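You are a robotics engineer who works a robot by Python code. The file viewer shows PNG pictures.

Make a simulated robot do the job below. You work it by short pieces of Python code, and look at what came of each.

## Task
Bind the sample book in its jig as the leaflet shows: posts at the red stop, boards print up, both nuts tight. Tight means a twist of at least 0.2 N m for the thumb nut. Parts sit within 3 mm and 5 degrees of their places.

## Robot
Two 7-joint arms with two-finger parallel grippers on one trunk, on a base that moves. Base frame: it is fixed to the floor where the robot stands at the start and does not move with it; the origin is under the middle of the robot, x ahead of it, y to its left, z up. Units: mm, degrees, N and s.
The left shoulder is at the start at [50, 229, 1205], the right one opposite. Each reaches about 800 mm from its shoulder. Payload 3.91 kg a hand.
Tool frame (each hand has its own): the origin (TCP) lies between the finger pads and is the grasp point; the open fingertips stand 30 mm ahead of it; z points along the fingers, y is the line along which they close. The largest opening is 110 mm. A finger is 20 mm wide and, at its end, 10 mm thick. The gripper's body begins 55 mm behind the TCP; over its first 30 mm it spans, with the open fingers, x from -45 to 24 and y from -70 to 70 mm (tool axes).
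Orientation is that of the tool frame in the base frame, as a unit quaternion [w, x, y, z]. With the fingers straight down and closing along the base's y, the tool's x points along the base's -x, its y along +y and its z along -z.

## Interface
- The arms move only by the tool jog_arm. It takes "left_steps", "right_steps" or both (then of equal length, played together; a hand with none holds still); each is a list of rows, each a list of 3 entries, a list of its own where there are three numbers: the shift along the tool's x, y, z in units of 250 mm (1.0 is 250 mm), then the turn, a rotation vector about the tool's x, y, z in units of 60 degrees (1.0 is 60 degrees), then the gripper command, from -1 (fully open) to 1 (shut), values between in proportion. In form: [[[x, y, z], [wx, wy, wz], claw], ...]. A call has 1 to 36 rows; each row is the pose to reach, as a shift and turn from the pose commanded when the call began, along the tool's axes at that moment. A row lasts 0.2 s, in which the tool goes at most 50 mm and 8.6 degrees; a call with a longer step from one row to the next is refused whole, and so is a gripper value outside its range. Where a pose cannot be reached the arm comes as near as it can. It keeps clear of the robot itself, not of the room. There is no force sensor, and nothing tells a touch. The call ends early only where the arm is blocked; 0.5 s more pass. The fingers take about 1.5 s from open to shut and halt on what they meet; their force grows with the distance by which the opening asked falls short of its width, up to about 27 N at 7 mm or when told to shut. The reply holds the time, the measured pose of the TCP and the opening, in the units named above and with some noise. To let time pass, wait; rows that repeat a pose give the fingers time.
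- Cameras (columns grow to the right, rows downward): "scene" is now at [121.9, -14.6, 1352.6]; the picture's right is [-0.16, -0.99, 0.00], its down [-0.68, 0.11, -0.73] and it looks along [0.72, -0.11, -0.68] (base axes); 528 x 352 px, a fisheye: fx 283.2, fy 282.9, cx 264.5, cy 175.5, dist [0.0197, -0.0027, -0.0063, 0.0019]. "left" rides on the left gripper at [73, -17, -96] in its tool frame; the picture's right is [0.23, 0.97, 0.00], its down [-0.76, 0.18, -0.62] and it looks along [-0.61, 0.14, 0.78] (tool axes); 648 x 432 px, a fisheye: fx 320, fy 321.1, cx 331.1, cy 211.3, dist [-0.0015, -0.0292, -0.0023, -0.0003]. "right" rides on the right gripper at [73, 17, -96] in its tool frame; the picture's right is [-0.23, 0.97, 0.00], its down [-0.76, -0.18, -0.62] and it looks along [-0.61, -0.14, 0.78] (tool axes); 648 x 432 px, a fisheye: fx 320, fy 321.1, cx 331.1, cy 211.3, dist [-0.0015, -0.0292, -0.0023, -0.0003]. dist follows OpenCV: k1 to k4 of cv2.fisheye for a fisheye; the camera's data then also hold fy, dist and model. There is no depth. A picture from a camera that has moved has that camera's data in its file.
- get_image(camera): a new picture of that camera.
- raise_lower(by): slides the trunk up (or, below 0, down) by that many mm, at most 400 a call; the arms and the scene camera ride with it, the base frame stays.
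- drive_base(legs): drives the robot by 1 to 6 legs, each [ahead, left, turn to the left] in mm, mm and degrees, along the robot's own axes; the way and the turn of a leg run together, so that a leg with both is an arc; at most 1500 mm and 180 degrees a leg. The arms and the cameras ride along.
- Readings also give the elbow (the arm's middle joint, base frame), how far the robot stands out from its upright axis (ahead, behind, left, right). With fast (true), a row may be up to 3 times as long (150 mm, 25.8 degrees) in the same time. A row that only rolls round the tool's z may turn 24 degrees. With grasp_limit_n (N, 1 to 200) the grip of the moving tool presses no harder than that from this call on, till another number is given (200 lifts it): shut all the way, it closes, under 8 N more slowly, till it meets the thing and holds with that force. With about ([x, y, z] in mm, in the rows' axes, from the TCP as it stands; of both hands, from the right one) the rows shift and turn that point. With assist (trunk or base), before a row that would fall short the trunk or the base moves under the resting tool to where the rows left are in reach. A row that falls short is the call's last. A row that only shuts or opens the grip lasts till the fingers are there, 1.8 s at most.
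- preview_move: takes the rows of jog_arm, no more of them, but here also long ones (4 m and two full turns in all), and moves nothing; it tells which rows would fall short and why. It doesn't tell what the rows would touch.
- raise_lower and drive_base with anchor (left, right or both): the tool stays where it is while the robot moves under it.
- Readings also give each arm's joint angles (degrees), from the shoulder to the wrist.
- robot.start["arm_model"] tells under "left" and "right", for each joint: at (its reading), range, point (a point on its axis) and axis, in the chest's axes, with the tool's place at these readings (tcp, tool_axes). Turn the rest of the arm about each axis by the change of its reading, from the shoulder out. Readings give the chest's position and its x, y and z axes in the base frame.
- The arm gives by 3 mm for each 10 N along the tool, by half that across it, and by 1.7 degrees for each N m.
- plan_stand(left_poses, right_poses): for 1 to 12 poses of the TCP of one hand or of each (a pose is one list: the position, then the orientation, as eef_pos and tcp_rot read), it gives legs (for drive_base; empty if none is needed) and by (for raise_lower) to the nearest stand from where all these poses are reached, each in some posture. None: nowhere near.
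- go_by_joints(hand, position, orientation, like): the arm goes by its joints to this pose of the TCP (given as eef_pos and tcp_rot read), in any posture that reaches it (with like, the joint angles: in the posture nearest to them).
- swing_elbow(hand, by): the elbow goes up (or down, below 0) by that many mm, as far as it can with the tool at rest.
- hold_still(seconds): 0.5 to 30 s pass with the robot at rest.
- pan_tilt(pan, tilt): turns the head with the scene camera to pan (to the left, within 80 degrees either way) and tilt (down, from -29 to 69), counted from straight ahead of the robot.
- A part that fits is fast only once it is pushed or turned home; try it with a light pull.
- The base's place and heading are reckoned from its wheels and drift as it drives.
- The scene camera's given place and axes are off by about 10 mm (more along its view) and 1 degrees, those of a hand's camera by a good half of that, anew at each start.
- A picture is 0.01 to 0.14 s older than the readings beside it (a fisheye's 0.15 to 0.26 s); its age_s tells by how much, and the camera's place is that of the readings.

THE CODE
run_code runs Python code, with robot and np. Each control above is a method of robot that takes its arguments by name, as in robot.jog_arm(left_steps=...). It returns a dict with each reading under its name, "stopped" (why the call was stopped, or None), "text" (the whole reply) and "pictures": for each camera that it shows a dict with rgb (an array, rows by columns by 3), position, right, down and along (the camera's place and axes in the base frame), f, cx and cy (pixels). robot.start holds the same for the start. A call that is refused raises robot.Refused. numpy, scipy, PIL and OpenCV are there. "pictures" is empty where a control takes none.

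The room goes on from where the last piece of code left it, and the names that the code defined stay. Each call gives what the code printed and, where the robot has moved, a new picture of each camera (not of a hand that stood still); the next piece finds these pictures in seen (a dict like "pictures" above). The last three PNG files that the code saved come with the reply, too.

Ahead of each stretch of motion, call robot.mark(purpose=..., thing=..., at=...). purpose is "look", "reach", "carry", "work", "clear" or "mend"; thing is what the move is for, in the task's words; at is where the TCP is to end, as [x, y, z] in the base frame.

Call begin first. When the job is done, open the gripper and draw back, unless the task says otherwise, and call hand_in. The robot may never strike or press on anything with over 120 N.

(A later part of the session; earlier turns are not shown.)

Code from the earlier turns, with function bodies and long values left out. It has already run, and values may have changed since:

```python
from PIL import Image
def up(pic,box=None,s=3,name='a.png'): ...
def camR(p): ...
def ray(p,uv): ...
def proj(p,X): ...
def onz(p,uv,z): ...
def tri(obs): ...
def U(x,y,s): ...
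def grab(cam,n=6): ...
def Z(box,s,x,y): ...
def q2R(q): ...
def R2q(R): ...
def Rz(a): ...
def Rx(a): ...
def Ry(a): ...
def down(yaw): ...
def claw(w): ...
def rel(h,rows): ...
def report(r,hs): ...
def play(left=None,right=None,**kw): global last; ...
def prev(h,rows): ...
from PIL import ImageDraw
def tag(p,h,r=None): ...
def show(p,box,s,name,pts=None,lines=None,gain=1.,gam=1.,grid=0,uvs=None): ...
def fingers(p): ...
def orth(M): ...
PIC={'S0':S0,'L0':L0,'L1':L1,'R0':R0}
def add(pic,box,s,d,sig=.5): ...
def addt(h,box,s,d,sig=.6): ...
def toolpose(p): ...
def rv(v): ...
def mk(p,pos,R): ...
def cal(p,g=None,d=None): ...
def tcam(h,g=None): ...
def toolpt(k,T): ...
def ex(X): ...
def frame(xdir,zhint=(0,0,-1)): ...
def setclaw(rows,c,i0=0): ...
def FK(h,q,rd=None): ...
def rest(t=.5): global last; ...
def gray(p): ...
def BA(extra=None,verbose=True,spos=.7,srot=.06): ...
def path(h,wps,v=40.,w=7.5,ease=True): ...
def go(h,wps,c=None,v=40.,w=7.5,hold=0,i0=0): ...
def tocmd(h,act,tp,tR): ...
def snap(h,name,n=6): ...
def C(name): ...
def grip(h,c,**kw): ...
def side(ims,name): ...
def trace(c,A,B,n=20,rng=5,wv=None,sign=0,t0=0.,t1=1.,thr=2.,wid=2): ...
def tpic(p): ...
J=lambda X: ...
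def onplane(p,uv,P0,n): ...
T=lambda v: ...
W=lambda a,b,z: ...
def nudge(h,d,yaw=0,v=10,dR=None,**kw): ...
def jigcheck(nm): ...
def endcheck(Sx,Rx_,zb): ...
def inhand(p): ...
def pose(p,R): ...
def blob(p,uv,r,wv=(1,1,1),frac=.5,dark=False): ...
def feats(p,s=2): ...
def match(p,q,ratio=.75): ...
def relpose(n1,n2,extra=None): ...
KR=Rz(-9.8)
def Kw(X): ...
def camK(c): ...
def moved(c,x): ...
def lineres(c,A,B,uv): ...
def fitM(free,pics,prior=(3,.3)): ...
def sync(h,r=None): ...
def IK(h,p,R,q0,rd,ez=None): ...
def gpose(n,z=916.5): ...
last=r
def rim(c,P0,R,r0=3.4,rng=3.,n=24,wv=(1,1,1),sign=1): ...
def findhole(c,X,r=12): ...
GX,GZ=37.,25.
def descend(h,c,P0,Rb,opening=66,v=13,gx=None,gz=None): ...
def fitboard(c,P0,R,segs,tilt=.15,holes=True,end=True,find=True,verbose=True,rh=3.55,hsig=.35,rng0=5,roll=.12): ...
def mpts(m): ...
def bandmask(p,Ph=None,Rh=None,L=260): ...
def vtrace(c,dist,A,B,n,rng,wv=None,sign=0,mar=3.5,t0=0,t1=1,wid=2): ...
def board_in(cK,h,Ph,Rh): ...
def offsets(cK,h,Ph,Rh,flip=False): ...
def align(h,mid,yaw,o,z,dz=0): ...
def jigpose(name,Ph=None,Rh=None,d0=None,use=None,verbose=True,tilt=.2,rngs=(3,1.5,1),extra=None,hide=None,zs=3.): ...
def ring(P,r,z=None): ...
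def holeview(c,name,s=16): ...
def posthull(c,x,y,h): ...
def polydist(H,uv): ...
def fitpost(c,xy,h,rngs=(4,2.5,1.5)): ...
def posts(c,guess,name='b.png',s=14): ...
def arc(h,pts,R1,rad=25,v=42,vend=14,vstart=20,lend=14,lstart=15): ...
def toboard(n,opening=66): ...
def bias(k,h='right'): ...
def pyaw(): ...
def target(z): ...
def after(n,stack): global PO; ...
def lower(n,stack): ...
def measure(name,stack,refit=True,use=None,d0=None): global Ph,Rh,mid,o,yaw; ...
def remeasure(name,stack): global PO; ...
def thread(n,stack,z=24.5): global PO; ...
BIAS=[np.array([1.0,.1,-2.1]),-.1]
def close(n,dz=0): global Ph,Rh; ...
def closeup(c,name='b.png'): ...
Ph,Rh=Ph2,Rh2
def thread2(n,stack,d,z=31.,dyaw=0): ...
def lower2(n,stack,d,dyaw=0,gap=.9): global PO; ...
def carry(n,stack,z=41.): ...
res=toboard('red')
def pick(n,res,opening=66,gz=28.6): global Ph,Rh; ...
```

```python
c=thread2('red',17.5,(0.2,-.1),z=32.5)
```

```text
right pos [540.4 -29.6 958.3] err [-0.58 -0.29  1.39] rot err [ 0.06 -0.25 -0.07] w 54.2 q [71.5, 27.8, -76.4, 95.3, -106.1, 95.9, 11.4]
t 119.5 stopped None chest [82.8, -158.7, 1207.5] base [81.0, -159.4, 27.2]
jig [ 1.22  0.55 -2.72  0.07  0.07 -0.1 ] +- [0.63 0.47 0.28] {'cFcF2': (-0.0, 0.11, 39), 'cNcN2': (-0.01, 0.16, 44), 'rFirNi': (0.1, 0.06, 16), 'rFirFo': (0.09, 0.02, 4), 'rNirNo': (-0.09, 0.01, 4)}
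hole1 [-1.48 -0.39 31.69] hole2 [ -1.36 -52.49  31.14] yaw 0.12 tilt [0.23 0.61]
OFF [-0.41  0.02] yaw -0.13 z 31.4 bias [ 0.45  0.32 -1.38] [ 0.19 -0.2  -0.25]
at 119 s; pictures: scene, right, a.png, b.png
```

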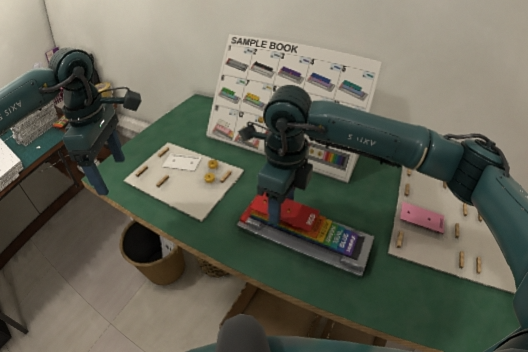

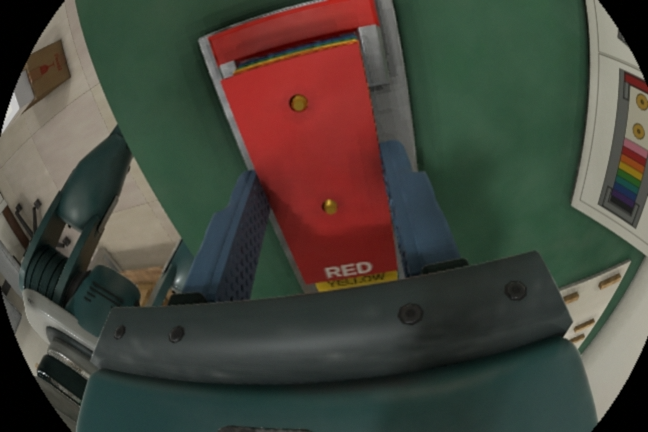

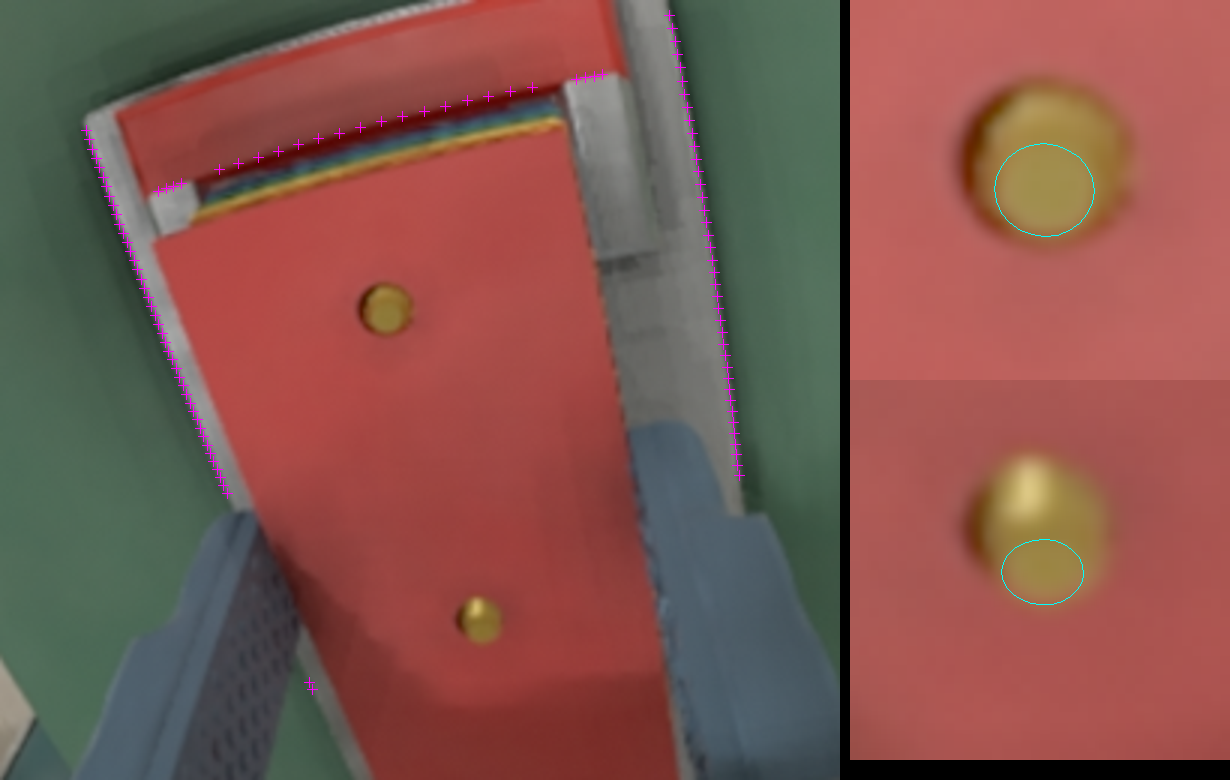

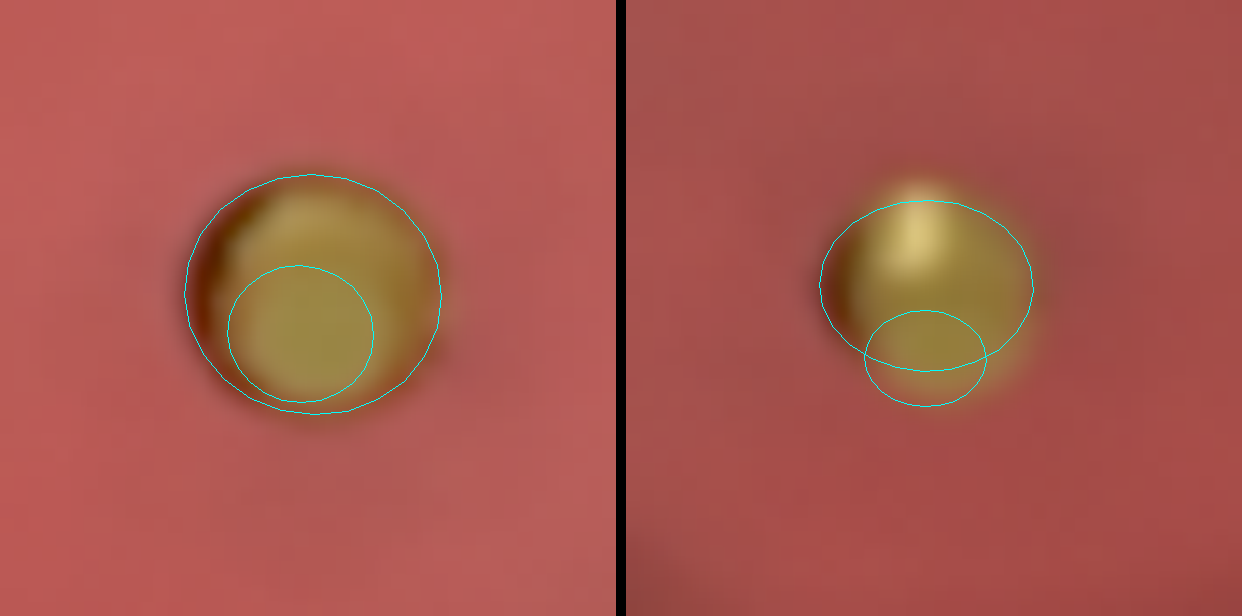

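```python
print(lower2('red',17.5,(.55,0.2),gap=.6))
```

```text
right pos [540.9 -29.  950.4] err [-0.65  0.21  0.28] rot err [ 0.15 -0.17 -0.07] w 54.2 q [70.9, 27.7, -76.8, 95.0, -106.7, 95.2, 11.2]
t 120.4 stopped None chest [82.8, -158.7, 1207.5] base [81.0, -159.4, 27.2]
jig [ 1.13  0.07 -0.95  0.07  0.07 -0.12] +- [0.6  0.45 0.27] {'cFcF2': (0.03, 0.11, 38), 'cNcN2': (0.01, 0.16, 42), 'rFirFo': (-0.02, 0.02, 4), 'rNirNo': (0.0, 0.05, 4)}
hole1 [-1.28 -0.17 25.59] hole2 [ -1.19 -52.26  25.  ] yaw 0.09 tilt [0.02 0.64]
OFF [-0.22  0.24] yaw -0.16 z 25.3 bias [ 0.18  0.33 -0.72] [ 0.23  0.01 -0.28]
right pos [541.  -29.1 950.3] err [-0.55  0.11  0.18] rot err [ 0.15 -0.17 -0.07] w 65.8 q [70.8, 27.7, -76.8, 95.0, -106.7, 95.2, 11.2]
t 121.0 stopped None chest [82.8, -158.8, 1207.5] base [81.0, -159.4, 27.2]
jig [ 0.88  0.23 -2.12  0.08  0.07 -0.13] +- [0.6  0.44 0.27] {'cFcF2': (0.01, 0.1, 29), 'cNcN2': (0.02, 0.16, 50), 'rFirFo': (0.01, 0.01, 4), 'rNirNo': (0.04, 0.05, 4)}
board [-0.85  0.37 21.48] yaw 90.07 z [-0.01  0.23] rh 3.55 [(-0.03, 0.02, 3), (0.02, 0.05, 5), (0.05, 0.55, 3), (-0.04, 0.05, 5), (-0.0, 0.09, 14)]
post [-0.45  0.04] grow 0.05 res 0.35 n 34
post [ -0.33 -51.84] grow -0.07 res 0.16 n 35
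posts [[ -0.87  -0.36]
 [ -0.71 -52.49]]
True
at 121 s; pictures: scene, right, b.png, a.png
```

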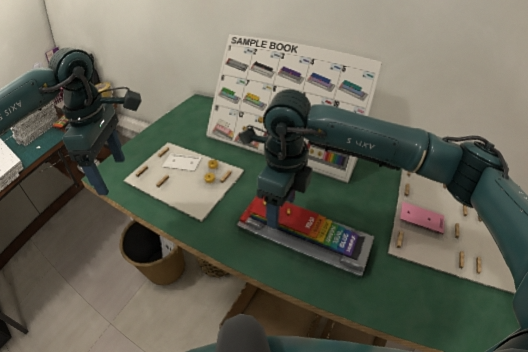

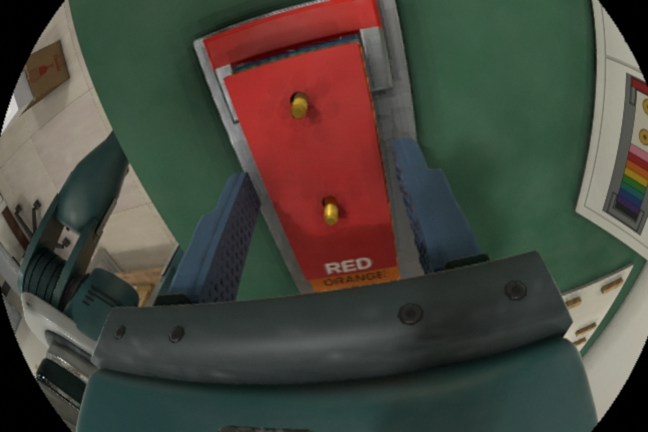

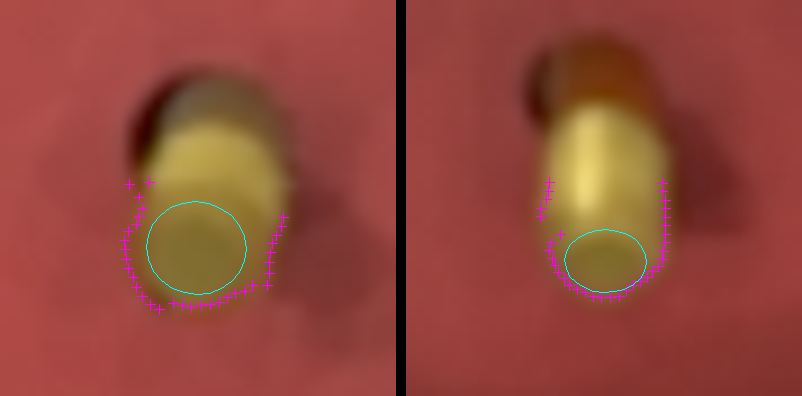

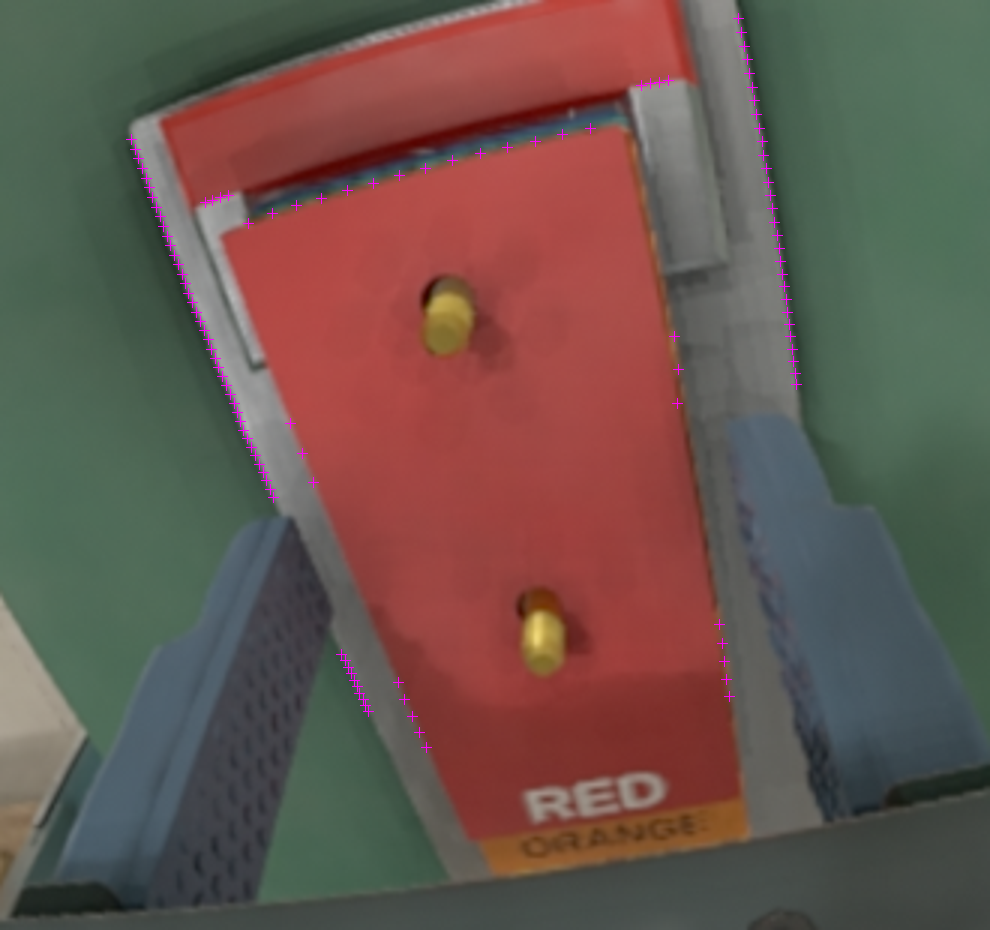

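```python
BIAS[0]=np.array([.8,.35,-1.5])
res=toboard('pink')
```

```text
right pos [ 635.4 -337.5  953.2] err [-0.34  1.35  0.2 ] rot err [-0.16  0.01 -0.15] w 65.8 q [61.9, 76.5, -69.2, 103.7, -97.8, 85.2, -28.1]
t 124.1 stopped None chest [82.8, -158.8, 1207.5] base [81.0, -159.4, 27.2]
board [ 641.48 -302.17  894.62] yaw 82.02 z [0.   0.08] rh 3.59 [(-0.0, 0.04, 13), (0.08, 0.07, 13), (-0.03, 0.17, 14), (0.04, 0.06, 24), (-0.07, 0.16, 24)]
in tool [35.91  0.81 58.54]
at 124 s; pictures: scene, right, a.png
```

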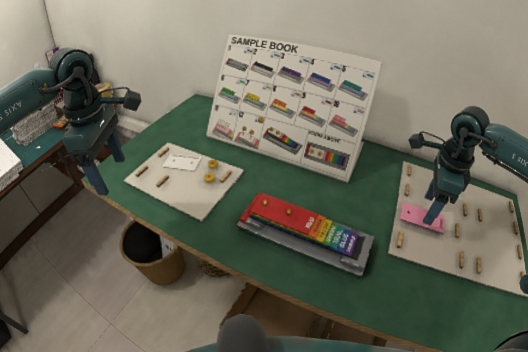

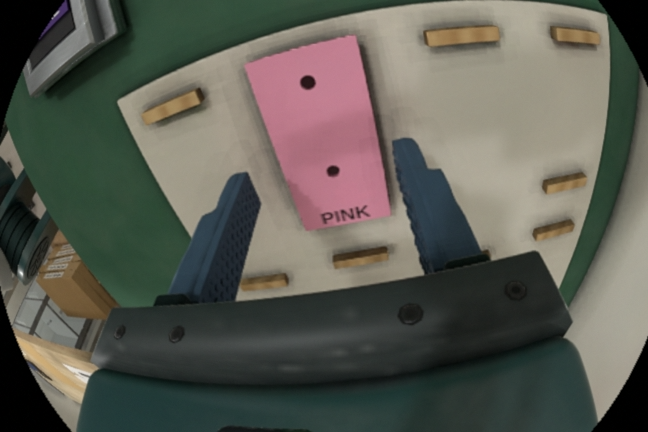

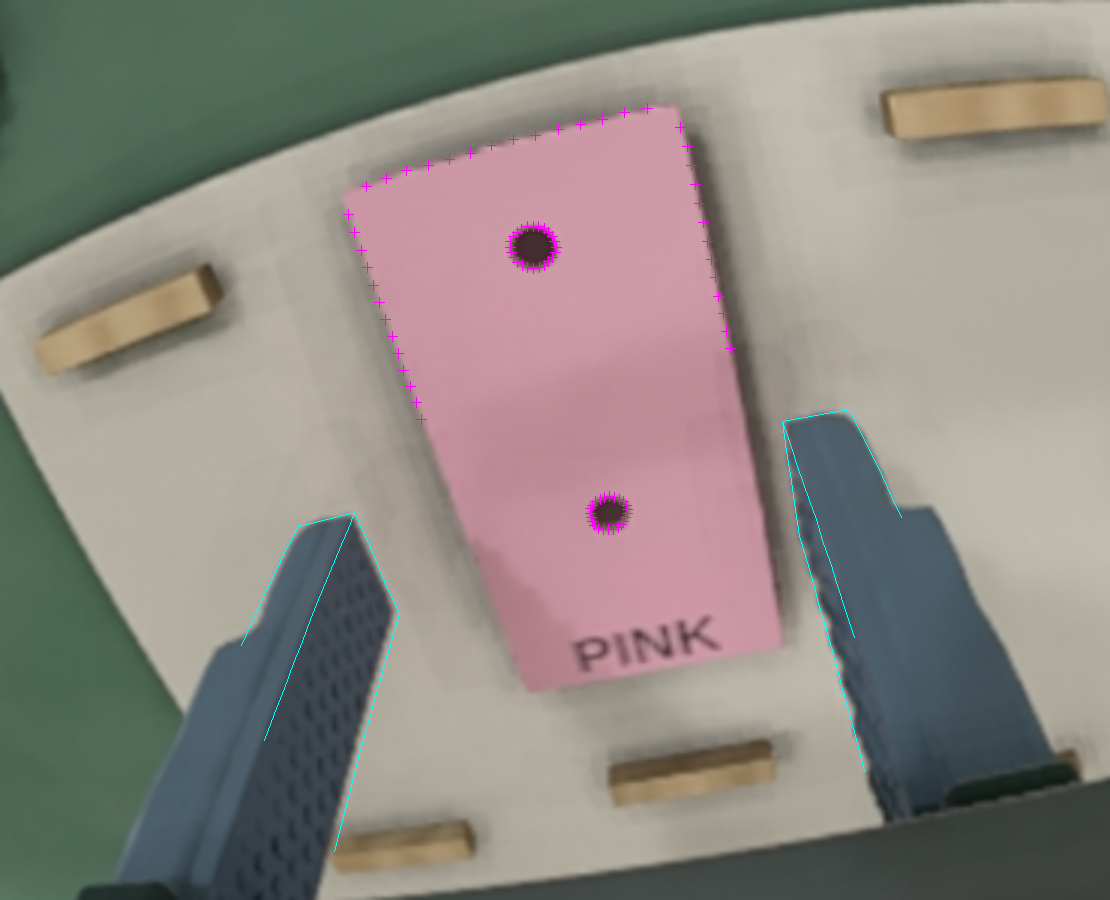

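```python
def pick(n,res,opening=66,gz=28.6):
    global Ph,Rh
    c,P0,Rb=res
    descend('right',c,P0+Rb[:,1]*1.2,Rb,opening,v=15,gz=gz)
    t=tpic(snap('right','g_'+n,4)); fre=[(14,-22)]+([(-62,-72)] if n!='pink' else [])
    Ph,Rh,uv=fitboard(t,(GX,0,28),np.eye(3),fre,tilt=.4)
    if not(23<Ph[2]<33) or abs(Ph[1])>3.5:
        show(t,(150,0,480,310),3,'a.png',uvs=uv,gam=.7); print('NOT CLOSED'); return False
    dz=0 if 27.8<Ph[2]<29.5 else (28.2-Ph[2] if Ph[2]<27.8 else 28.8-Ph[2])
    print('dz',dz); return close(n,dz)
if pick('pink',res,gz=29.0): c=carry('pink',20.5,z=40.2)
```

```text
right pos [ 637.1 -340.   922.8] err [-0.77  0.32 -0.62] rot err [-0.09 -0.08  0.15] w 65.8 q [58.8, 75.8, -70.7, 101.9, -99.6, 80.8, -29.3]
t 125.3 stopped None chest [82.9, -158.8, 1207.5] base [81.0, -159.4, 27.2]
board [38.63 -0.61 29.57] yaw 0.12 z [0.02 0.03] rh 3.64 [(0.05, 0.04, 12), (0.09, 0.05, 12), (-0.11, 0.09, 14), (-0.03, 0.15, 24), (-0.0, 0.08, 24)]
dz -0.7661482623103666
right pos [ 636.9 -340.1  922.9] err [-0.97  0.22  0.25] rot err [-0.09 -0.08  0.15] w 53.6 q [58.8, 75.8, -70.7, 102.0, -99.6, 80.8, -29.3]
t 126.6 stopped None chest [82.8, -158.8, 1207.5] base [81.0, -159.4, 27.2]
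board [38.48 -0.37 28.21] yaw 0.08 z [-0.02  0.03] rh 3.68 [(0.05, 0.04, 12), (0.06, 0.04, 12), (-0.03, 0.13, 14), (-0.01, 0.09, 24), (0.0, 0.04, 24)]
at 127 s; pictures: scene, right, c.png
```

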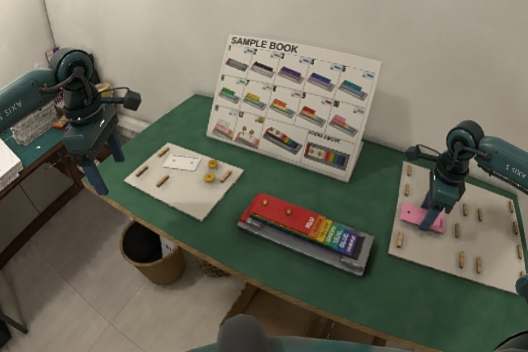

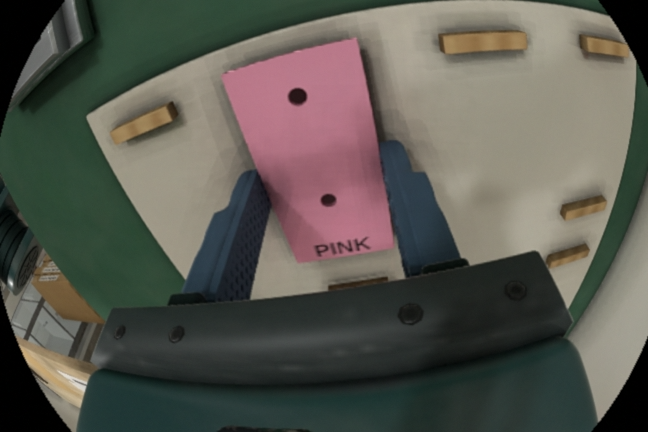

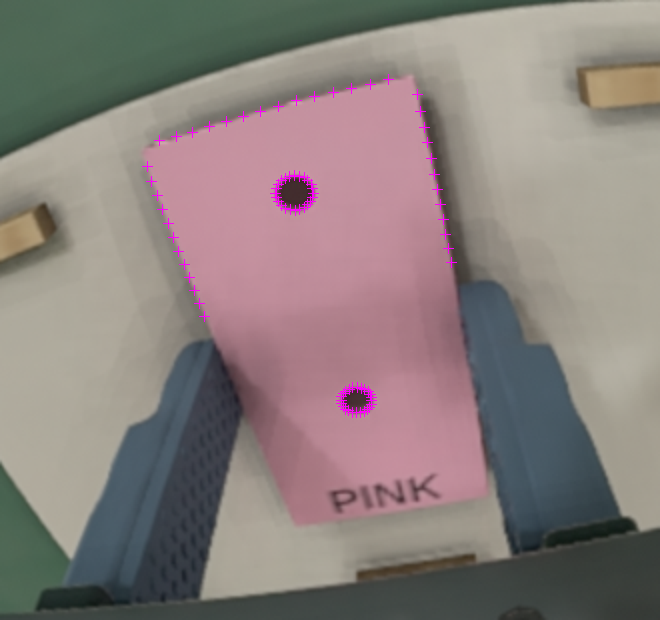

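```python
tp,tR=target(40.2)
robot.mark(purpose='carry',thing='pink board',at=[float(tp[0]),float(tp[1]),float(tp[2]-14)])
nudge('right',[0,0,12],v=12)
t=tpic(snap('right','u_pink',6)); P2,R2,uv=fitboard(t,Ph,np.eye(3),[(14,-22)],tilt=.6)
if abs(P2[2]-Ph[2])<1.0 and last['right_width']>52:
    Ph,Rh=P2,R2; c=carry('pink',20.5,z=40.2)
```

```text
right pos [ 637.8 -340.8  933. ] err [-0.07 -0.48 -1.65] rot err [-0.09 -0.08  0.15] w 53.6 q [59.7, 76.3, -69.9, 102.5, -98.9, 82.3, -29.4]
t 127.7 stopped None chest [82.8, -158.8, 1207.5] base [81.0, -159.4, 27.2]
board [38.5  -0.39 28.22] yaw 0.09 z [-0.04  0.03] rh 3.66 [(0.06, 0.04, 12), (0.06, 0.08, 12), (0.02, 0.15, 14), (0.01, 0.08, 24), (-0.07, 0.23, 24)]
right pos [540.5 -33.1 967.6] err [-0.61 -1.94 -0.8 ] rot err [0.17 0.15 0.02] w 53.6 q [71.4, 28.2, -74.7, 96.0, -105.6, 97.6, 11.2]
t 131.2 stopped None chest [84.7, -158.3, 1208.9] base [81.0, -159.4, 27.2]
board [38.69 -0.36 27.98] yaw 0.04 z [-0.1   0.03] rh 3.63 [(0.04, 0.0, 1), (0.0, 0.07, 12), (0.02, 0.07, 14), (-0.02, 0.1, 24), (0.01, 0.07, 23)]
jig [ 1.74  0.1  -2.7   0.13  0.06 -0.13] +- [0.65 0.55 0.3 ] {'cFcF2': (0.01, 0.09, 38), 'cNcN2': (0.02, 0.06, 13), 'rFirNi': (0.14, 0.05, 16), 'rFirFo': (0.11, 0.05, 4), 'rNirNo': (-0.21, 0.02, 4)}
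hole1 [-0.47 -2.04 38.49] hole2 [ -0.31 -54.14  38.3 ] yaw 0.18 tilt [-0.11  0.21]
OFF [ 0.4  -1.66] yaw 0.00 z 38.4 bias [ 1.2  -1.65 -3.64] [ 0.31  0.14 -0.15]
at 131 s; pictures: scene, right, a.png
```

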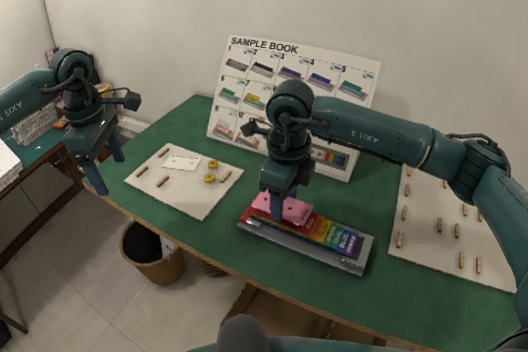

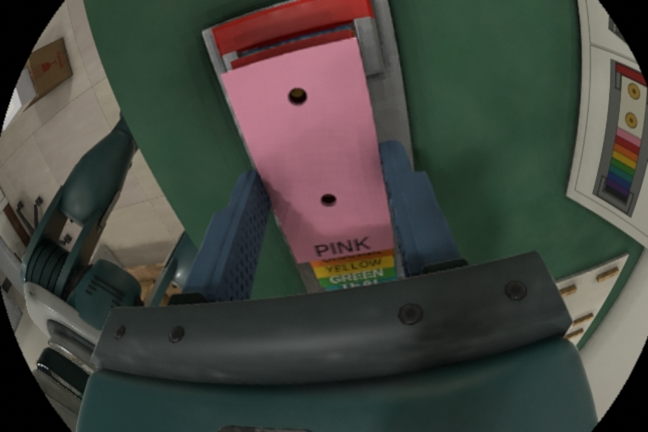

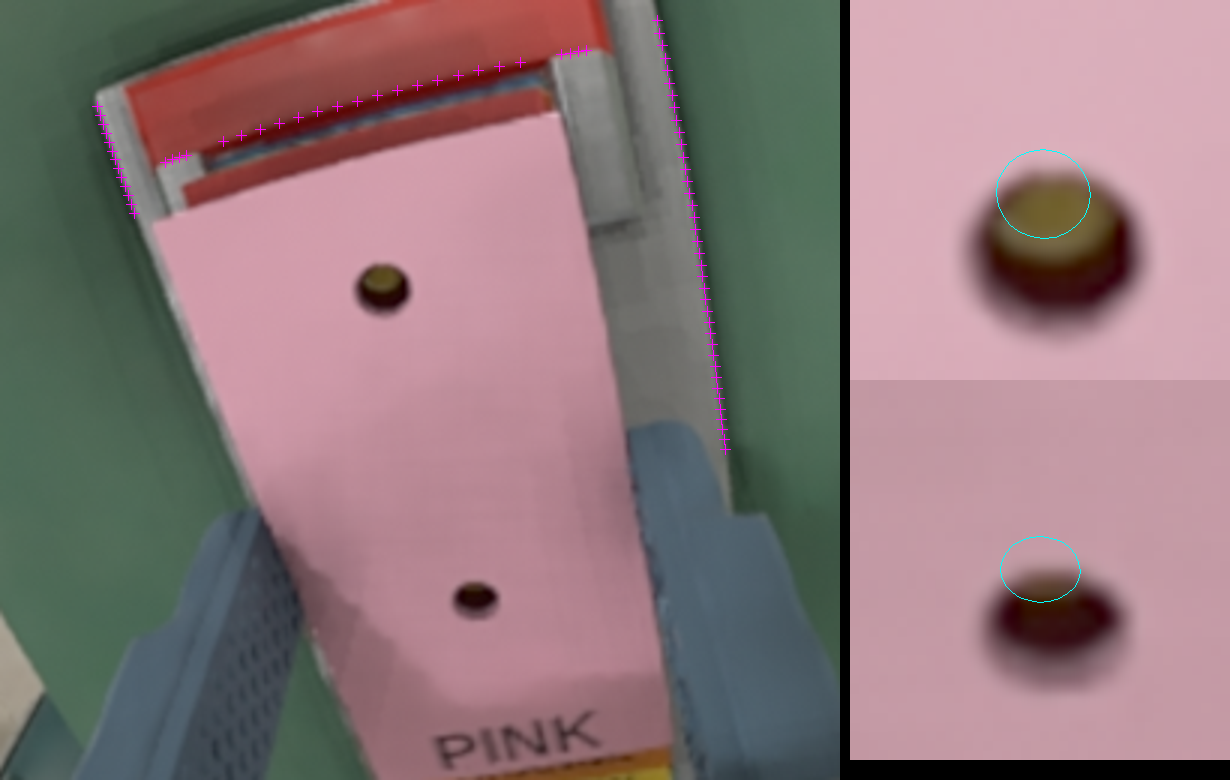

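```python
nudge('right',KR@[0,1.0,0]+[0,0,0.2],v=3)
c=measure('b_pink',20.5,refit=False)
```

```text
right pos [541.3 -32.3 967.9] err [ 0.02 -2.13 -0.7 ] rot err [0.1  0.24 0.02] w 53.6 q [71.4, 28.0, -74.8, 95.6, -105.6, 97.5, 11.1]
t 131.7 stopped None chest [84.7, -158.3, 1208.9] base [81.0, -159.4, 27.2]
jig [ 0.93 -0.26 -3.03  0.14  0.06 -0.13] +- [0.65 0.55 0.29] {'cFcF2': (0.01, 0.11, 39), 'cNcN2': (-0.01, 0.08, 13), 'rFirNi': (0.13, 0.08, 16), 'rFirFo': (0.11, 0.01, 4), 'rNirNo': (-0.19, 0.01, 4)}
hole1 [-0.65 -1.53 38.37] hole2 [ -0.5  -53.63  38.29] yaw 0.17 tilt [-0.19  0.08]
OFF [ 0.21 -1.15] yaw -0.01 z 38.3 bias [ 1.05 -2.08 -3.88] [ 0.18  0.21 -0.17]
at 132 s; pictures: scene, a.png
```

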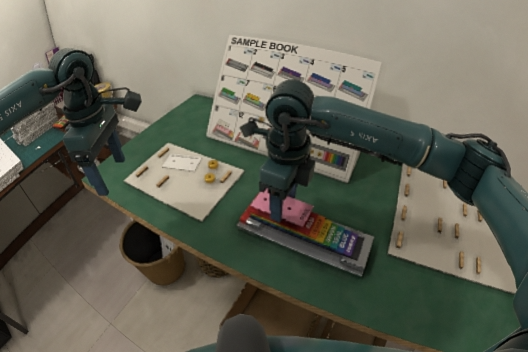

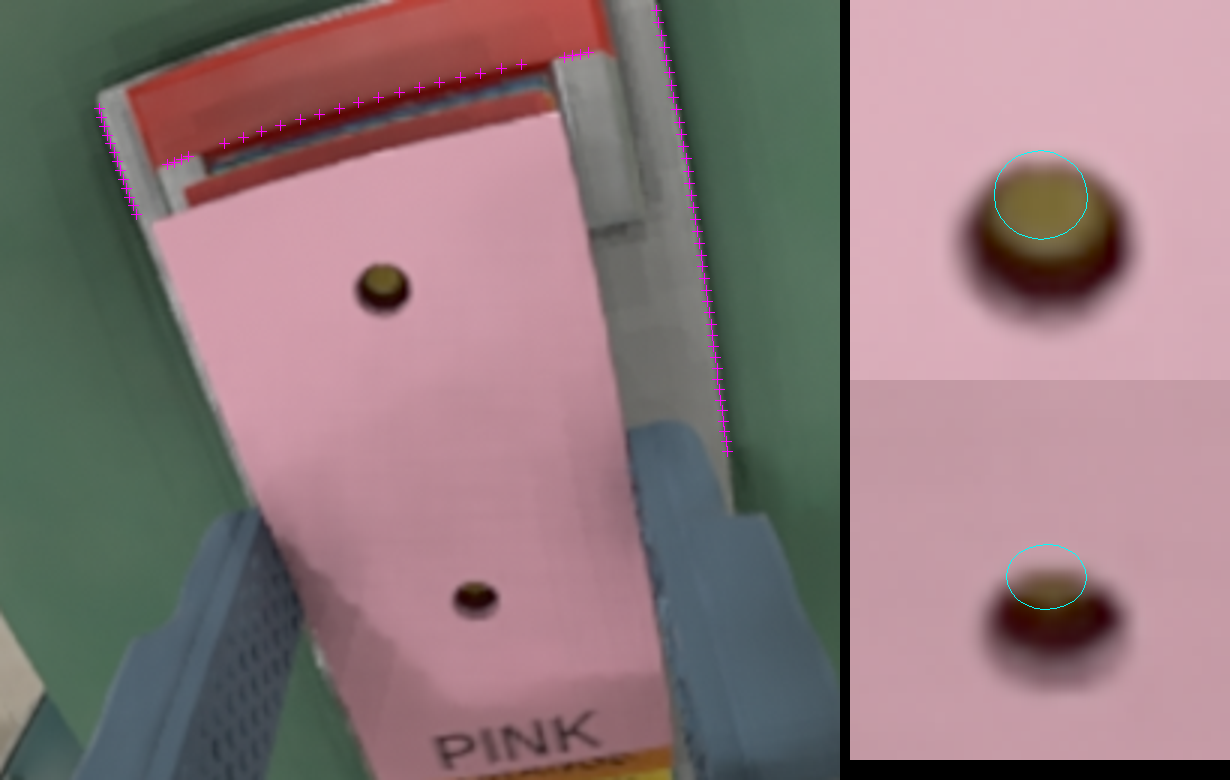

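```python
c=thread2('pink',20.5,(0.05,.35),z=31.2)
```

```text
right pos [540.8 -30.1 961. ] err [-0.59 -0.26 -0.47] rot err [0.17 0.15 0.02] w 53.6 q [70.9, 27.8, -75.1, 95.2, -106.2, 96.9, 10.9]
t 132.6 stopped None chest [84.6, -158.4, 1208.9] base [81.0, -159.4, 27.2]
jig [ 2.25 -0.09 -1.49  0.08  0.08 -0.16] +- [0.64 0.5  0.29] {'cFcF2': (0.0, 0.1, 38), 'cNcN2': (-0.02, 0.16, 44), 'rFirNi': (0.12, 0.06, 16), 'rFirFo': (0.14, 0.01, 4), 'rNirNo': (-0.08, 0.02, 4)}
hole1 [-0.24  0.56 32.98] hole2 [ -0.08 -51.54  33.05] yaw 0.17 tilt [-0.1  -0.07]
OFF [0.63 0.93] yaw -0.01 z 33.0 bias [ 1.38 -0.26 -2.03] [ 0.03  0.13 -0.17]
at 133 s; pictures: scene, right, a.png, b.png
```

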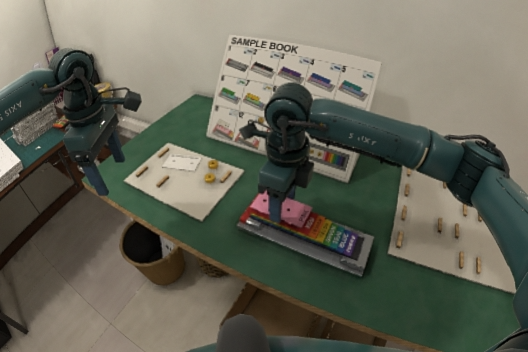

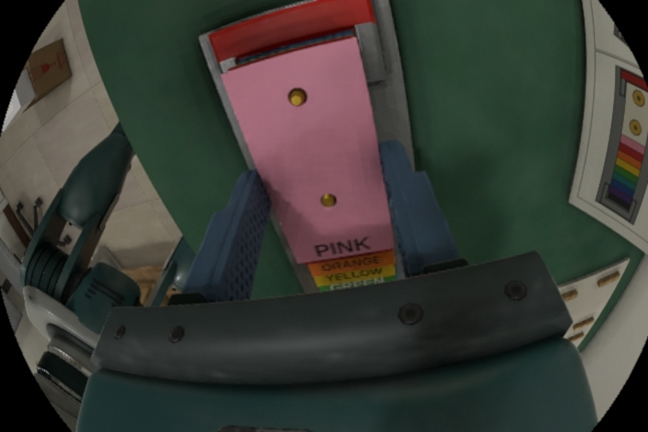

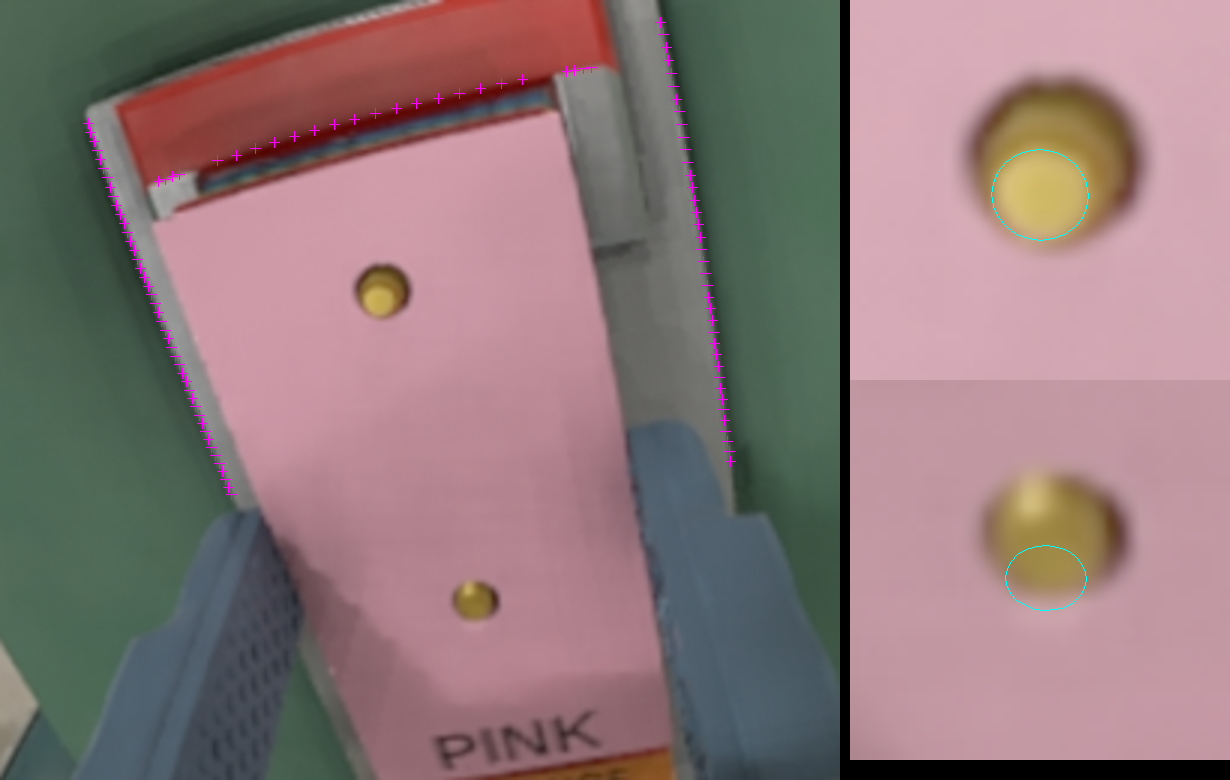

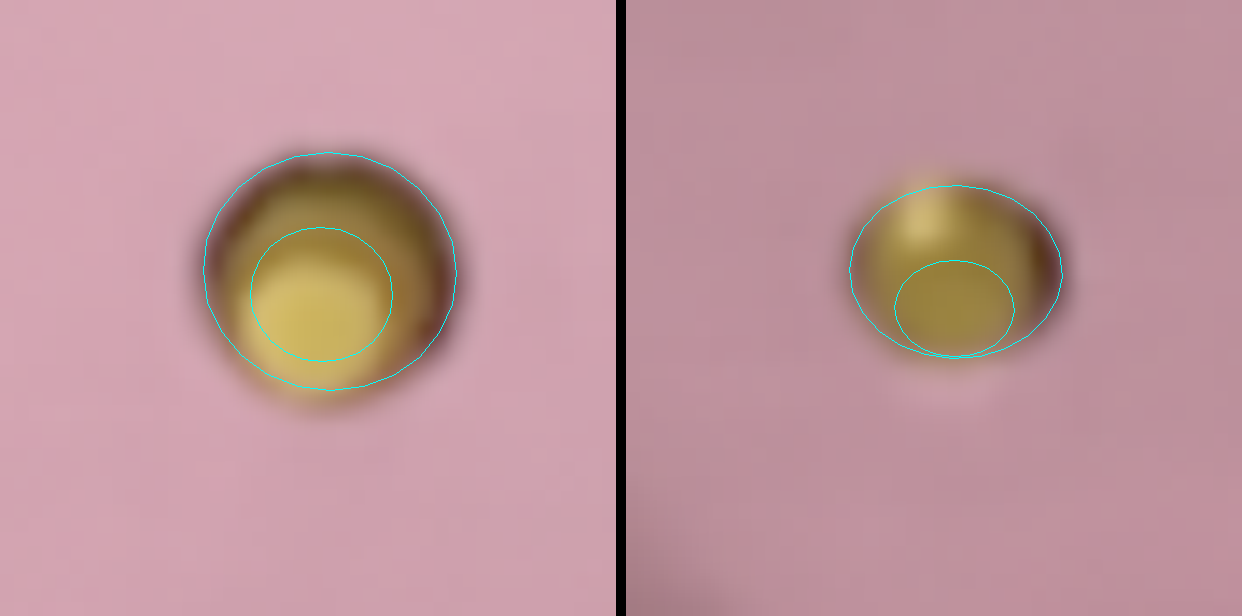

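```python
print(lower2('pink',20.5,(-.25,-.6),gap=1.4))
```

```text
right pos [541.6 -29.5 954.8] err [0.56 0.89 0.44] rot err [0.1  0.24 0.02] w 53.6 q [70.3, 27.7, -75.6, 95.0, -106.8, 96.1, 10.8]
t 133.7 stopped None chest [84.7, -158.4, 1208.9] base [81.0, -159.4, 27.2]
jig [ 1.37 -0.83 -1.64  0.07  0.08 -0.16] +- [0.62 0.48 0.28] {'cFcF2': (0.02, 0.11, 38), 'cNcN2': (0.04, 0.14, 42), 'rFirFo': (0.01, 0.02, 4), 'rNirNo': (-0.0, 0.04, 4)}
hole1 [-0.45  0.51 26.61] hole2 [ -0.31 -51.59  26.72] yaw 0.16 tilt [-0.18 -0.12]
OFF [0.41 0.89] yaw -0.02 z 26.7 bias [ 1.44  0.31 -1.25] [-0.02  0.21 -0.18]
right pos [541.5 -29.4 954.8] err [0.46 0.99 0.44] rot err [0.17 0.15 0.02] w 65.6 q [70.3, 27.7, -75.6, 95.0, -106.8, 96.1, 10.8]
t 134.3 stopped None chest [84.7, -158.4, 1208.9] base [81.0, -159.4, 27.2]
jig [ 1.08 -0.69 -3.43  0.11  0.07 -0.16] +- [0.61 0.45 0.28] {'cFcF2': (-0.0, 0.1, 30), 'cNcN2': (0.02, 0.17, 50), 'rFirFo': (0.01, 0.04, 4), 'rNirNo': (0.02, 0.05, 4)}
board [-0.86  0.6  22.8 ] yaw 90.23 z [-0.   -0.08] rh 3.55 [(-0.01, 0.05, 3), (0.01, 0.12, 5), (0.02, 0.01, 3), (-0.05, 0.22, 5), (-0.0, 0.06, 14)]
post [-0.43  0.34] grow -0.12 res 0.12 n 33
post [ -0.3  -50.92] grow 0.00 res 0.25 n 36
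posts [[ -0.85  -0.06]
 [ -0.68 -51.57]]
True
at 134 s; pictures: scene, right, b.png, a.png
```

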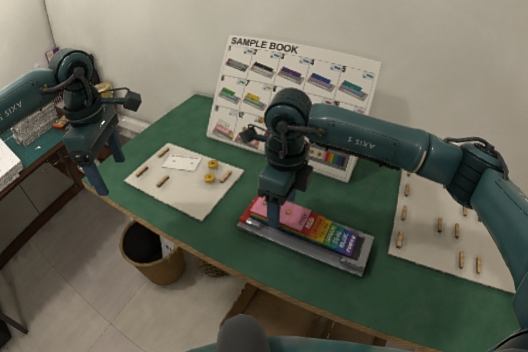

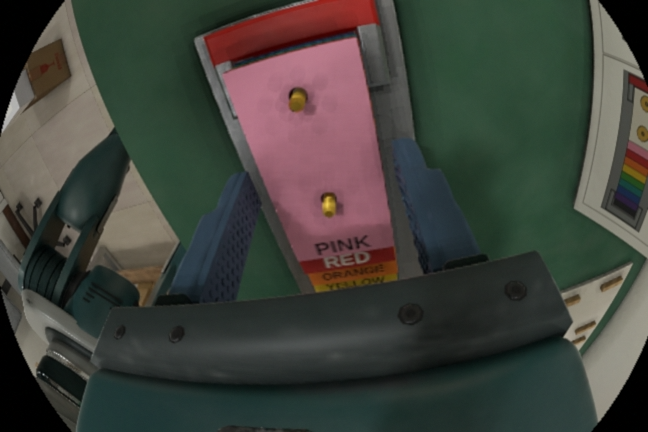

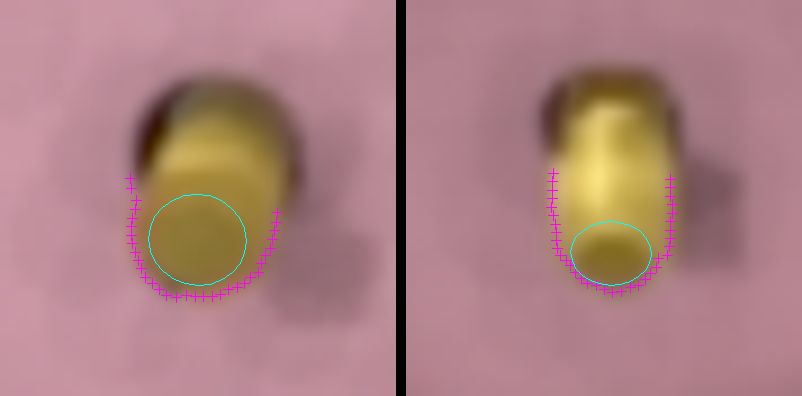

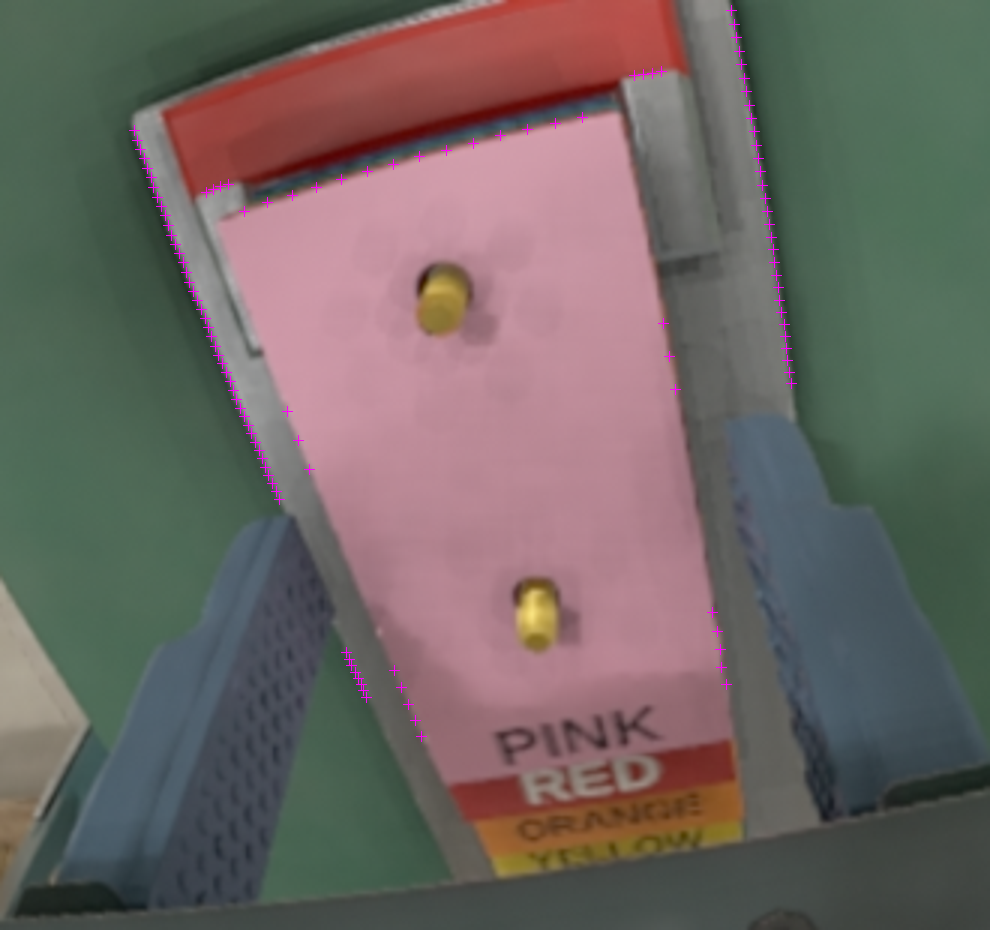

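```python
ks=['S0','L0','L1','R0','L3','L4','L5','L6','L7','R2','S3','L8','R3','L9','R4','L10','R5','L11','L12','R7']
W=Image.new('RGB',(5*324,4*216)); dr=ImageDraw.Draw(W)
for i,k in enumerate(ks):
    W.paste(Image.fromarray(PIC[k]['rgb']).resize((324,216)),((i%5)*324,(i//5)*216)); dr.text(((i%5)*324+4,(i//5)*216+4),k,fill=(255,255,0))
W.save('a.png')
p=snap('scene','S14',8); show(p,(100,20,400,240),4.5,'b.png',gam=.8)
```

```text
at 134 s; pictures: a.png, b.png
```

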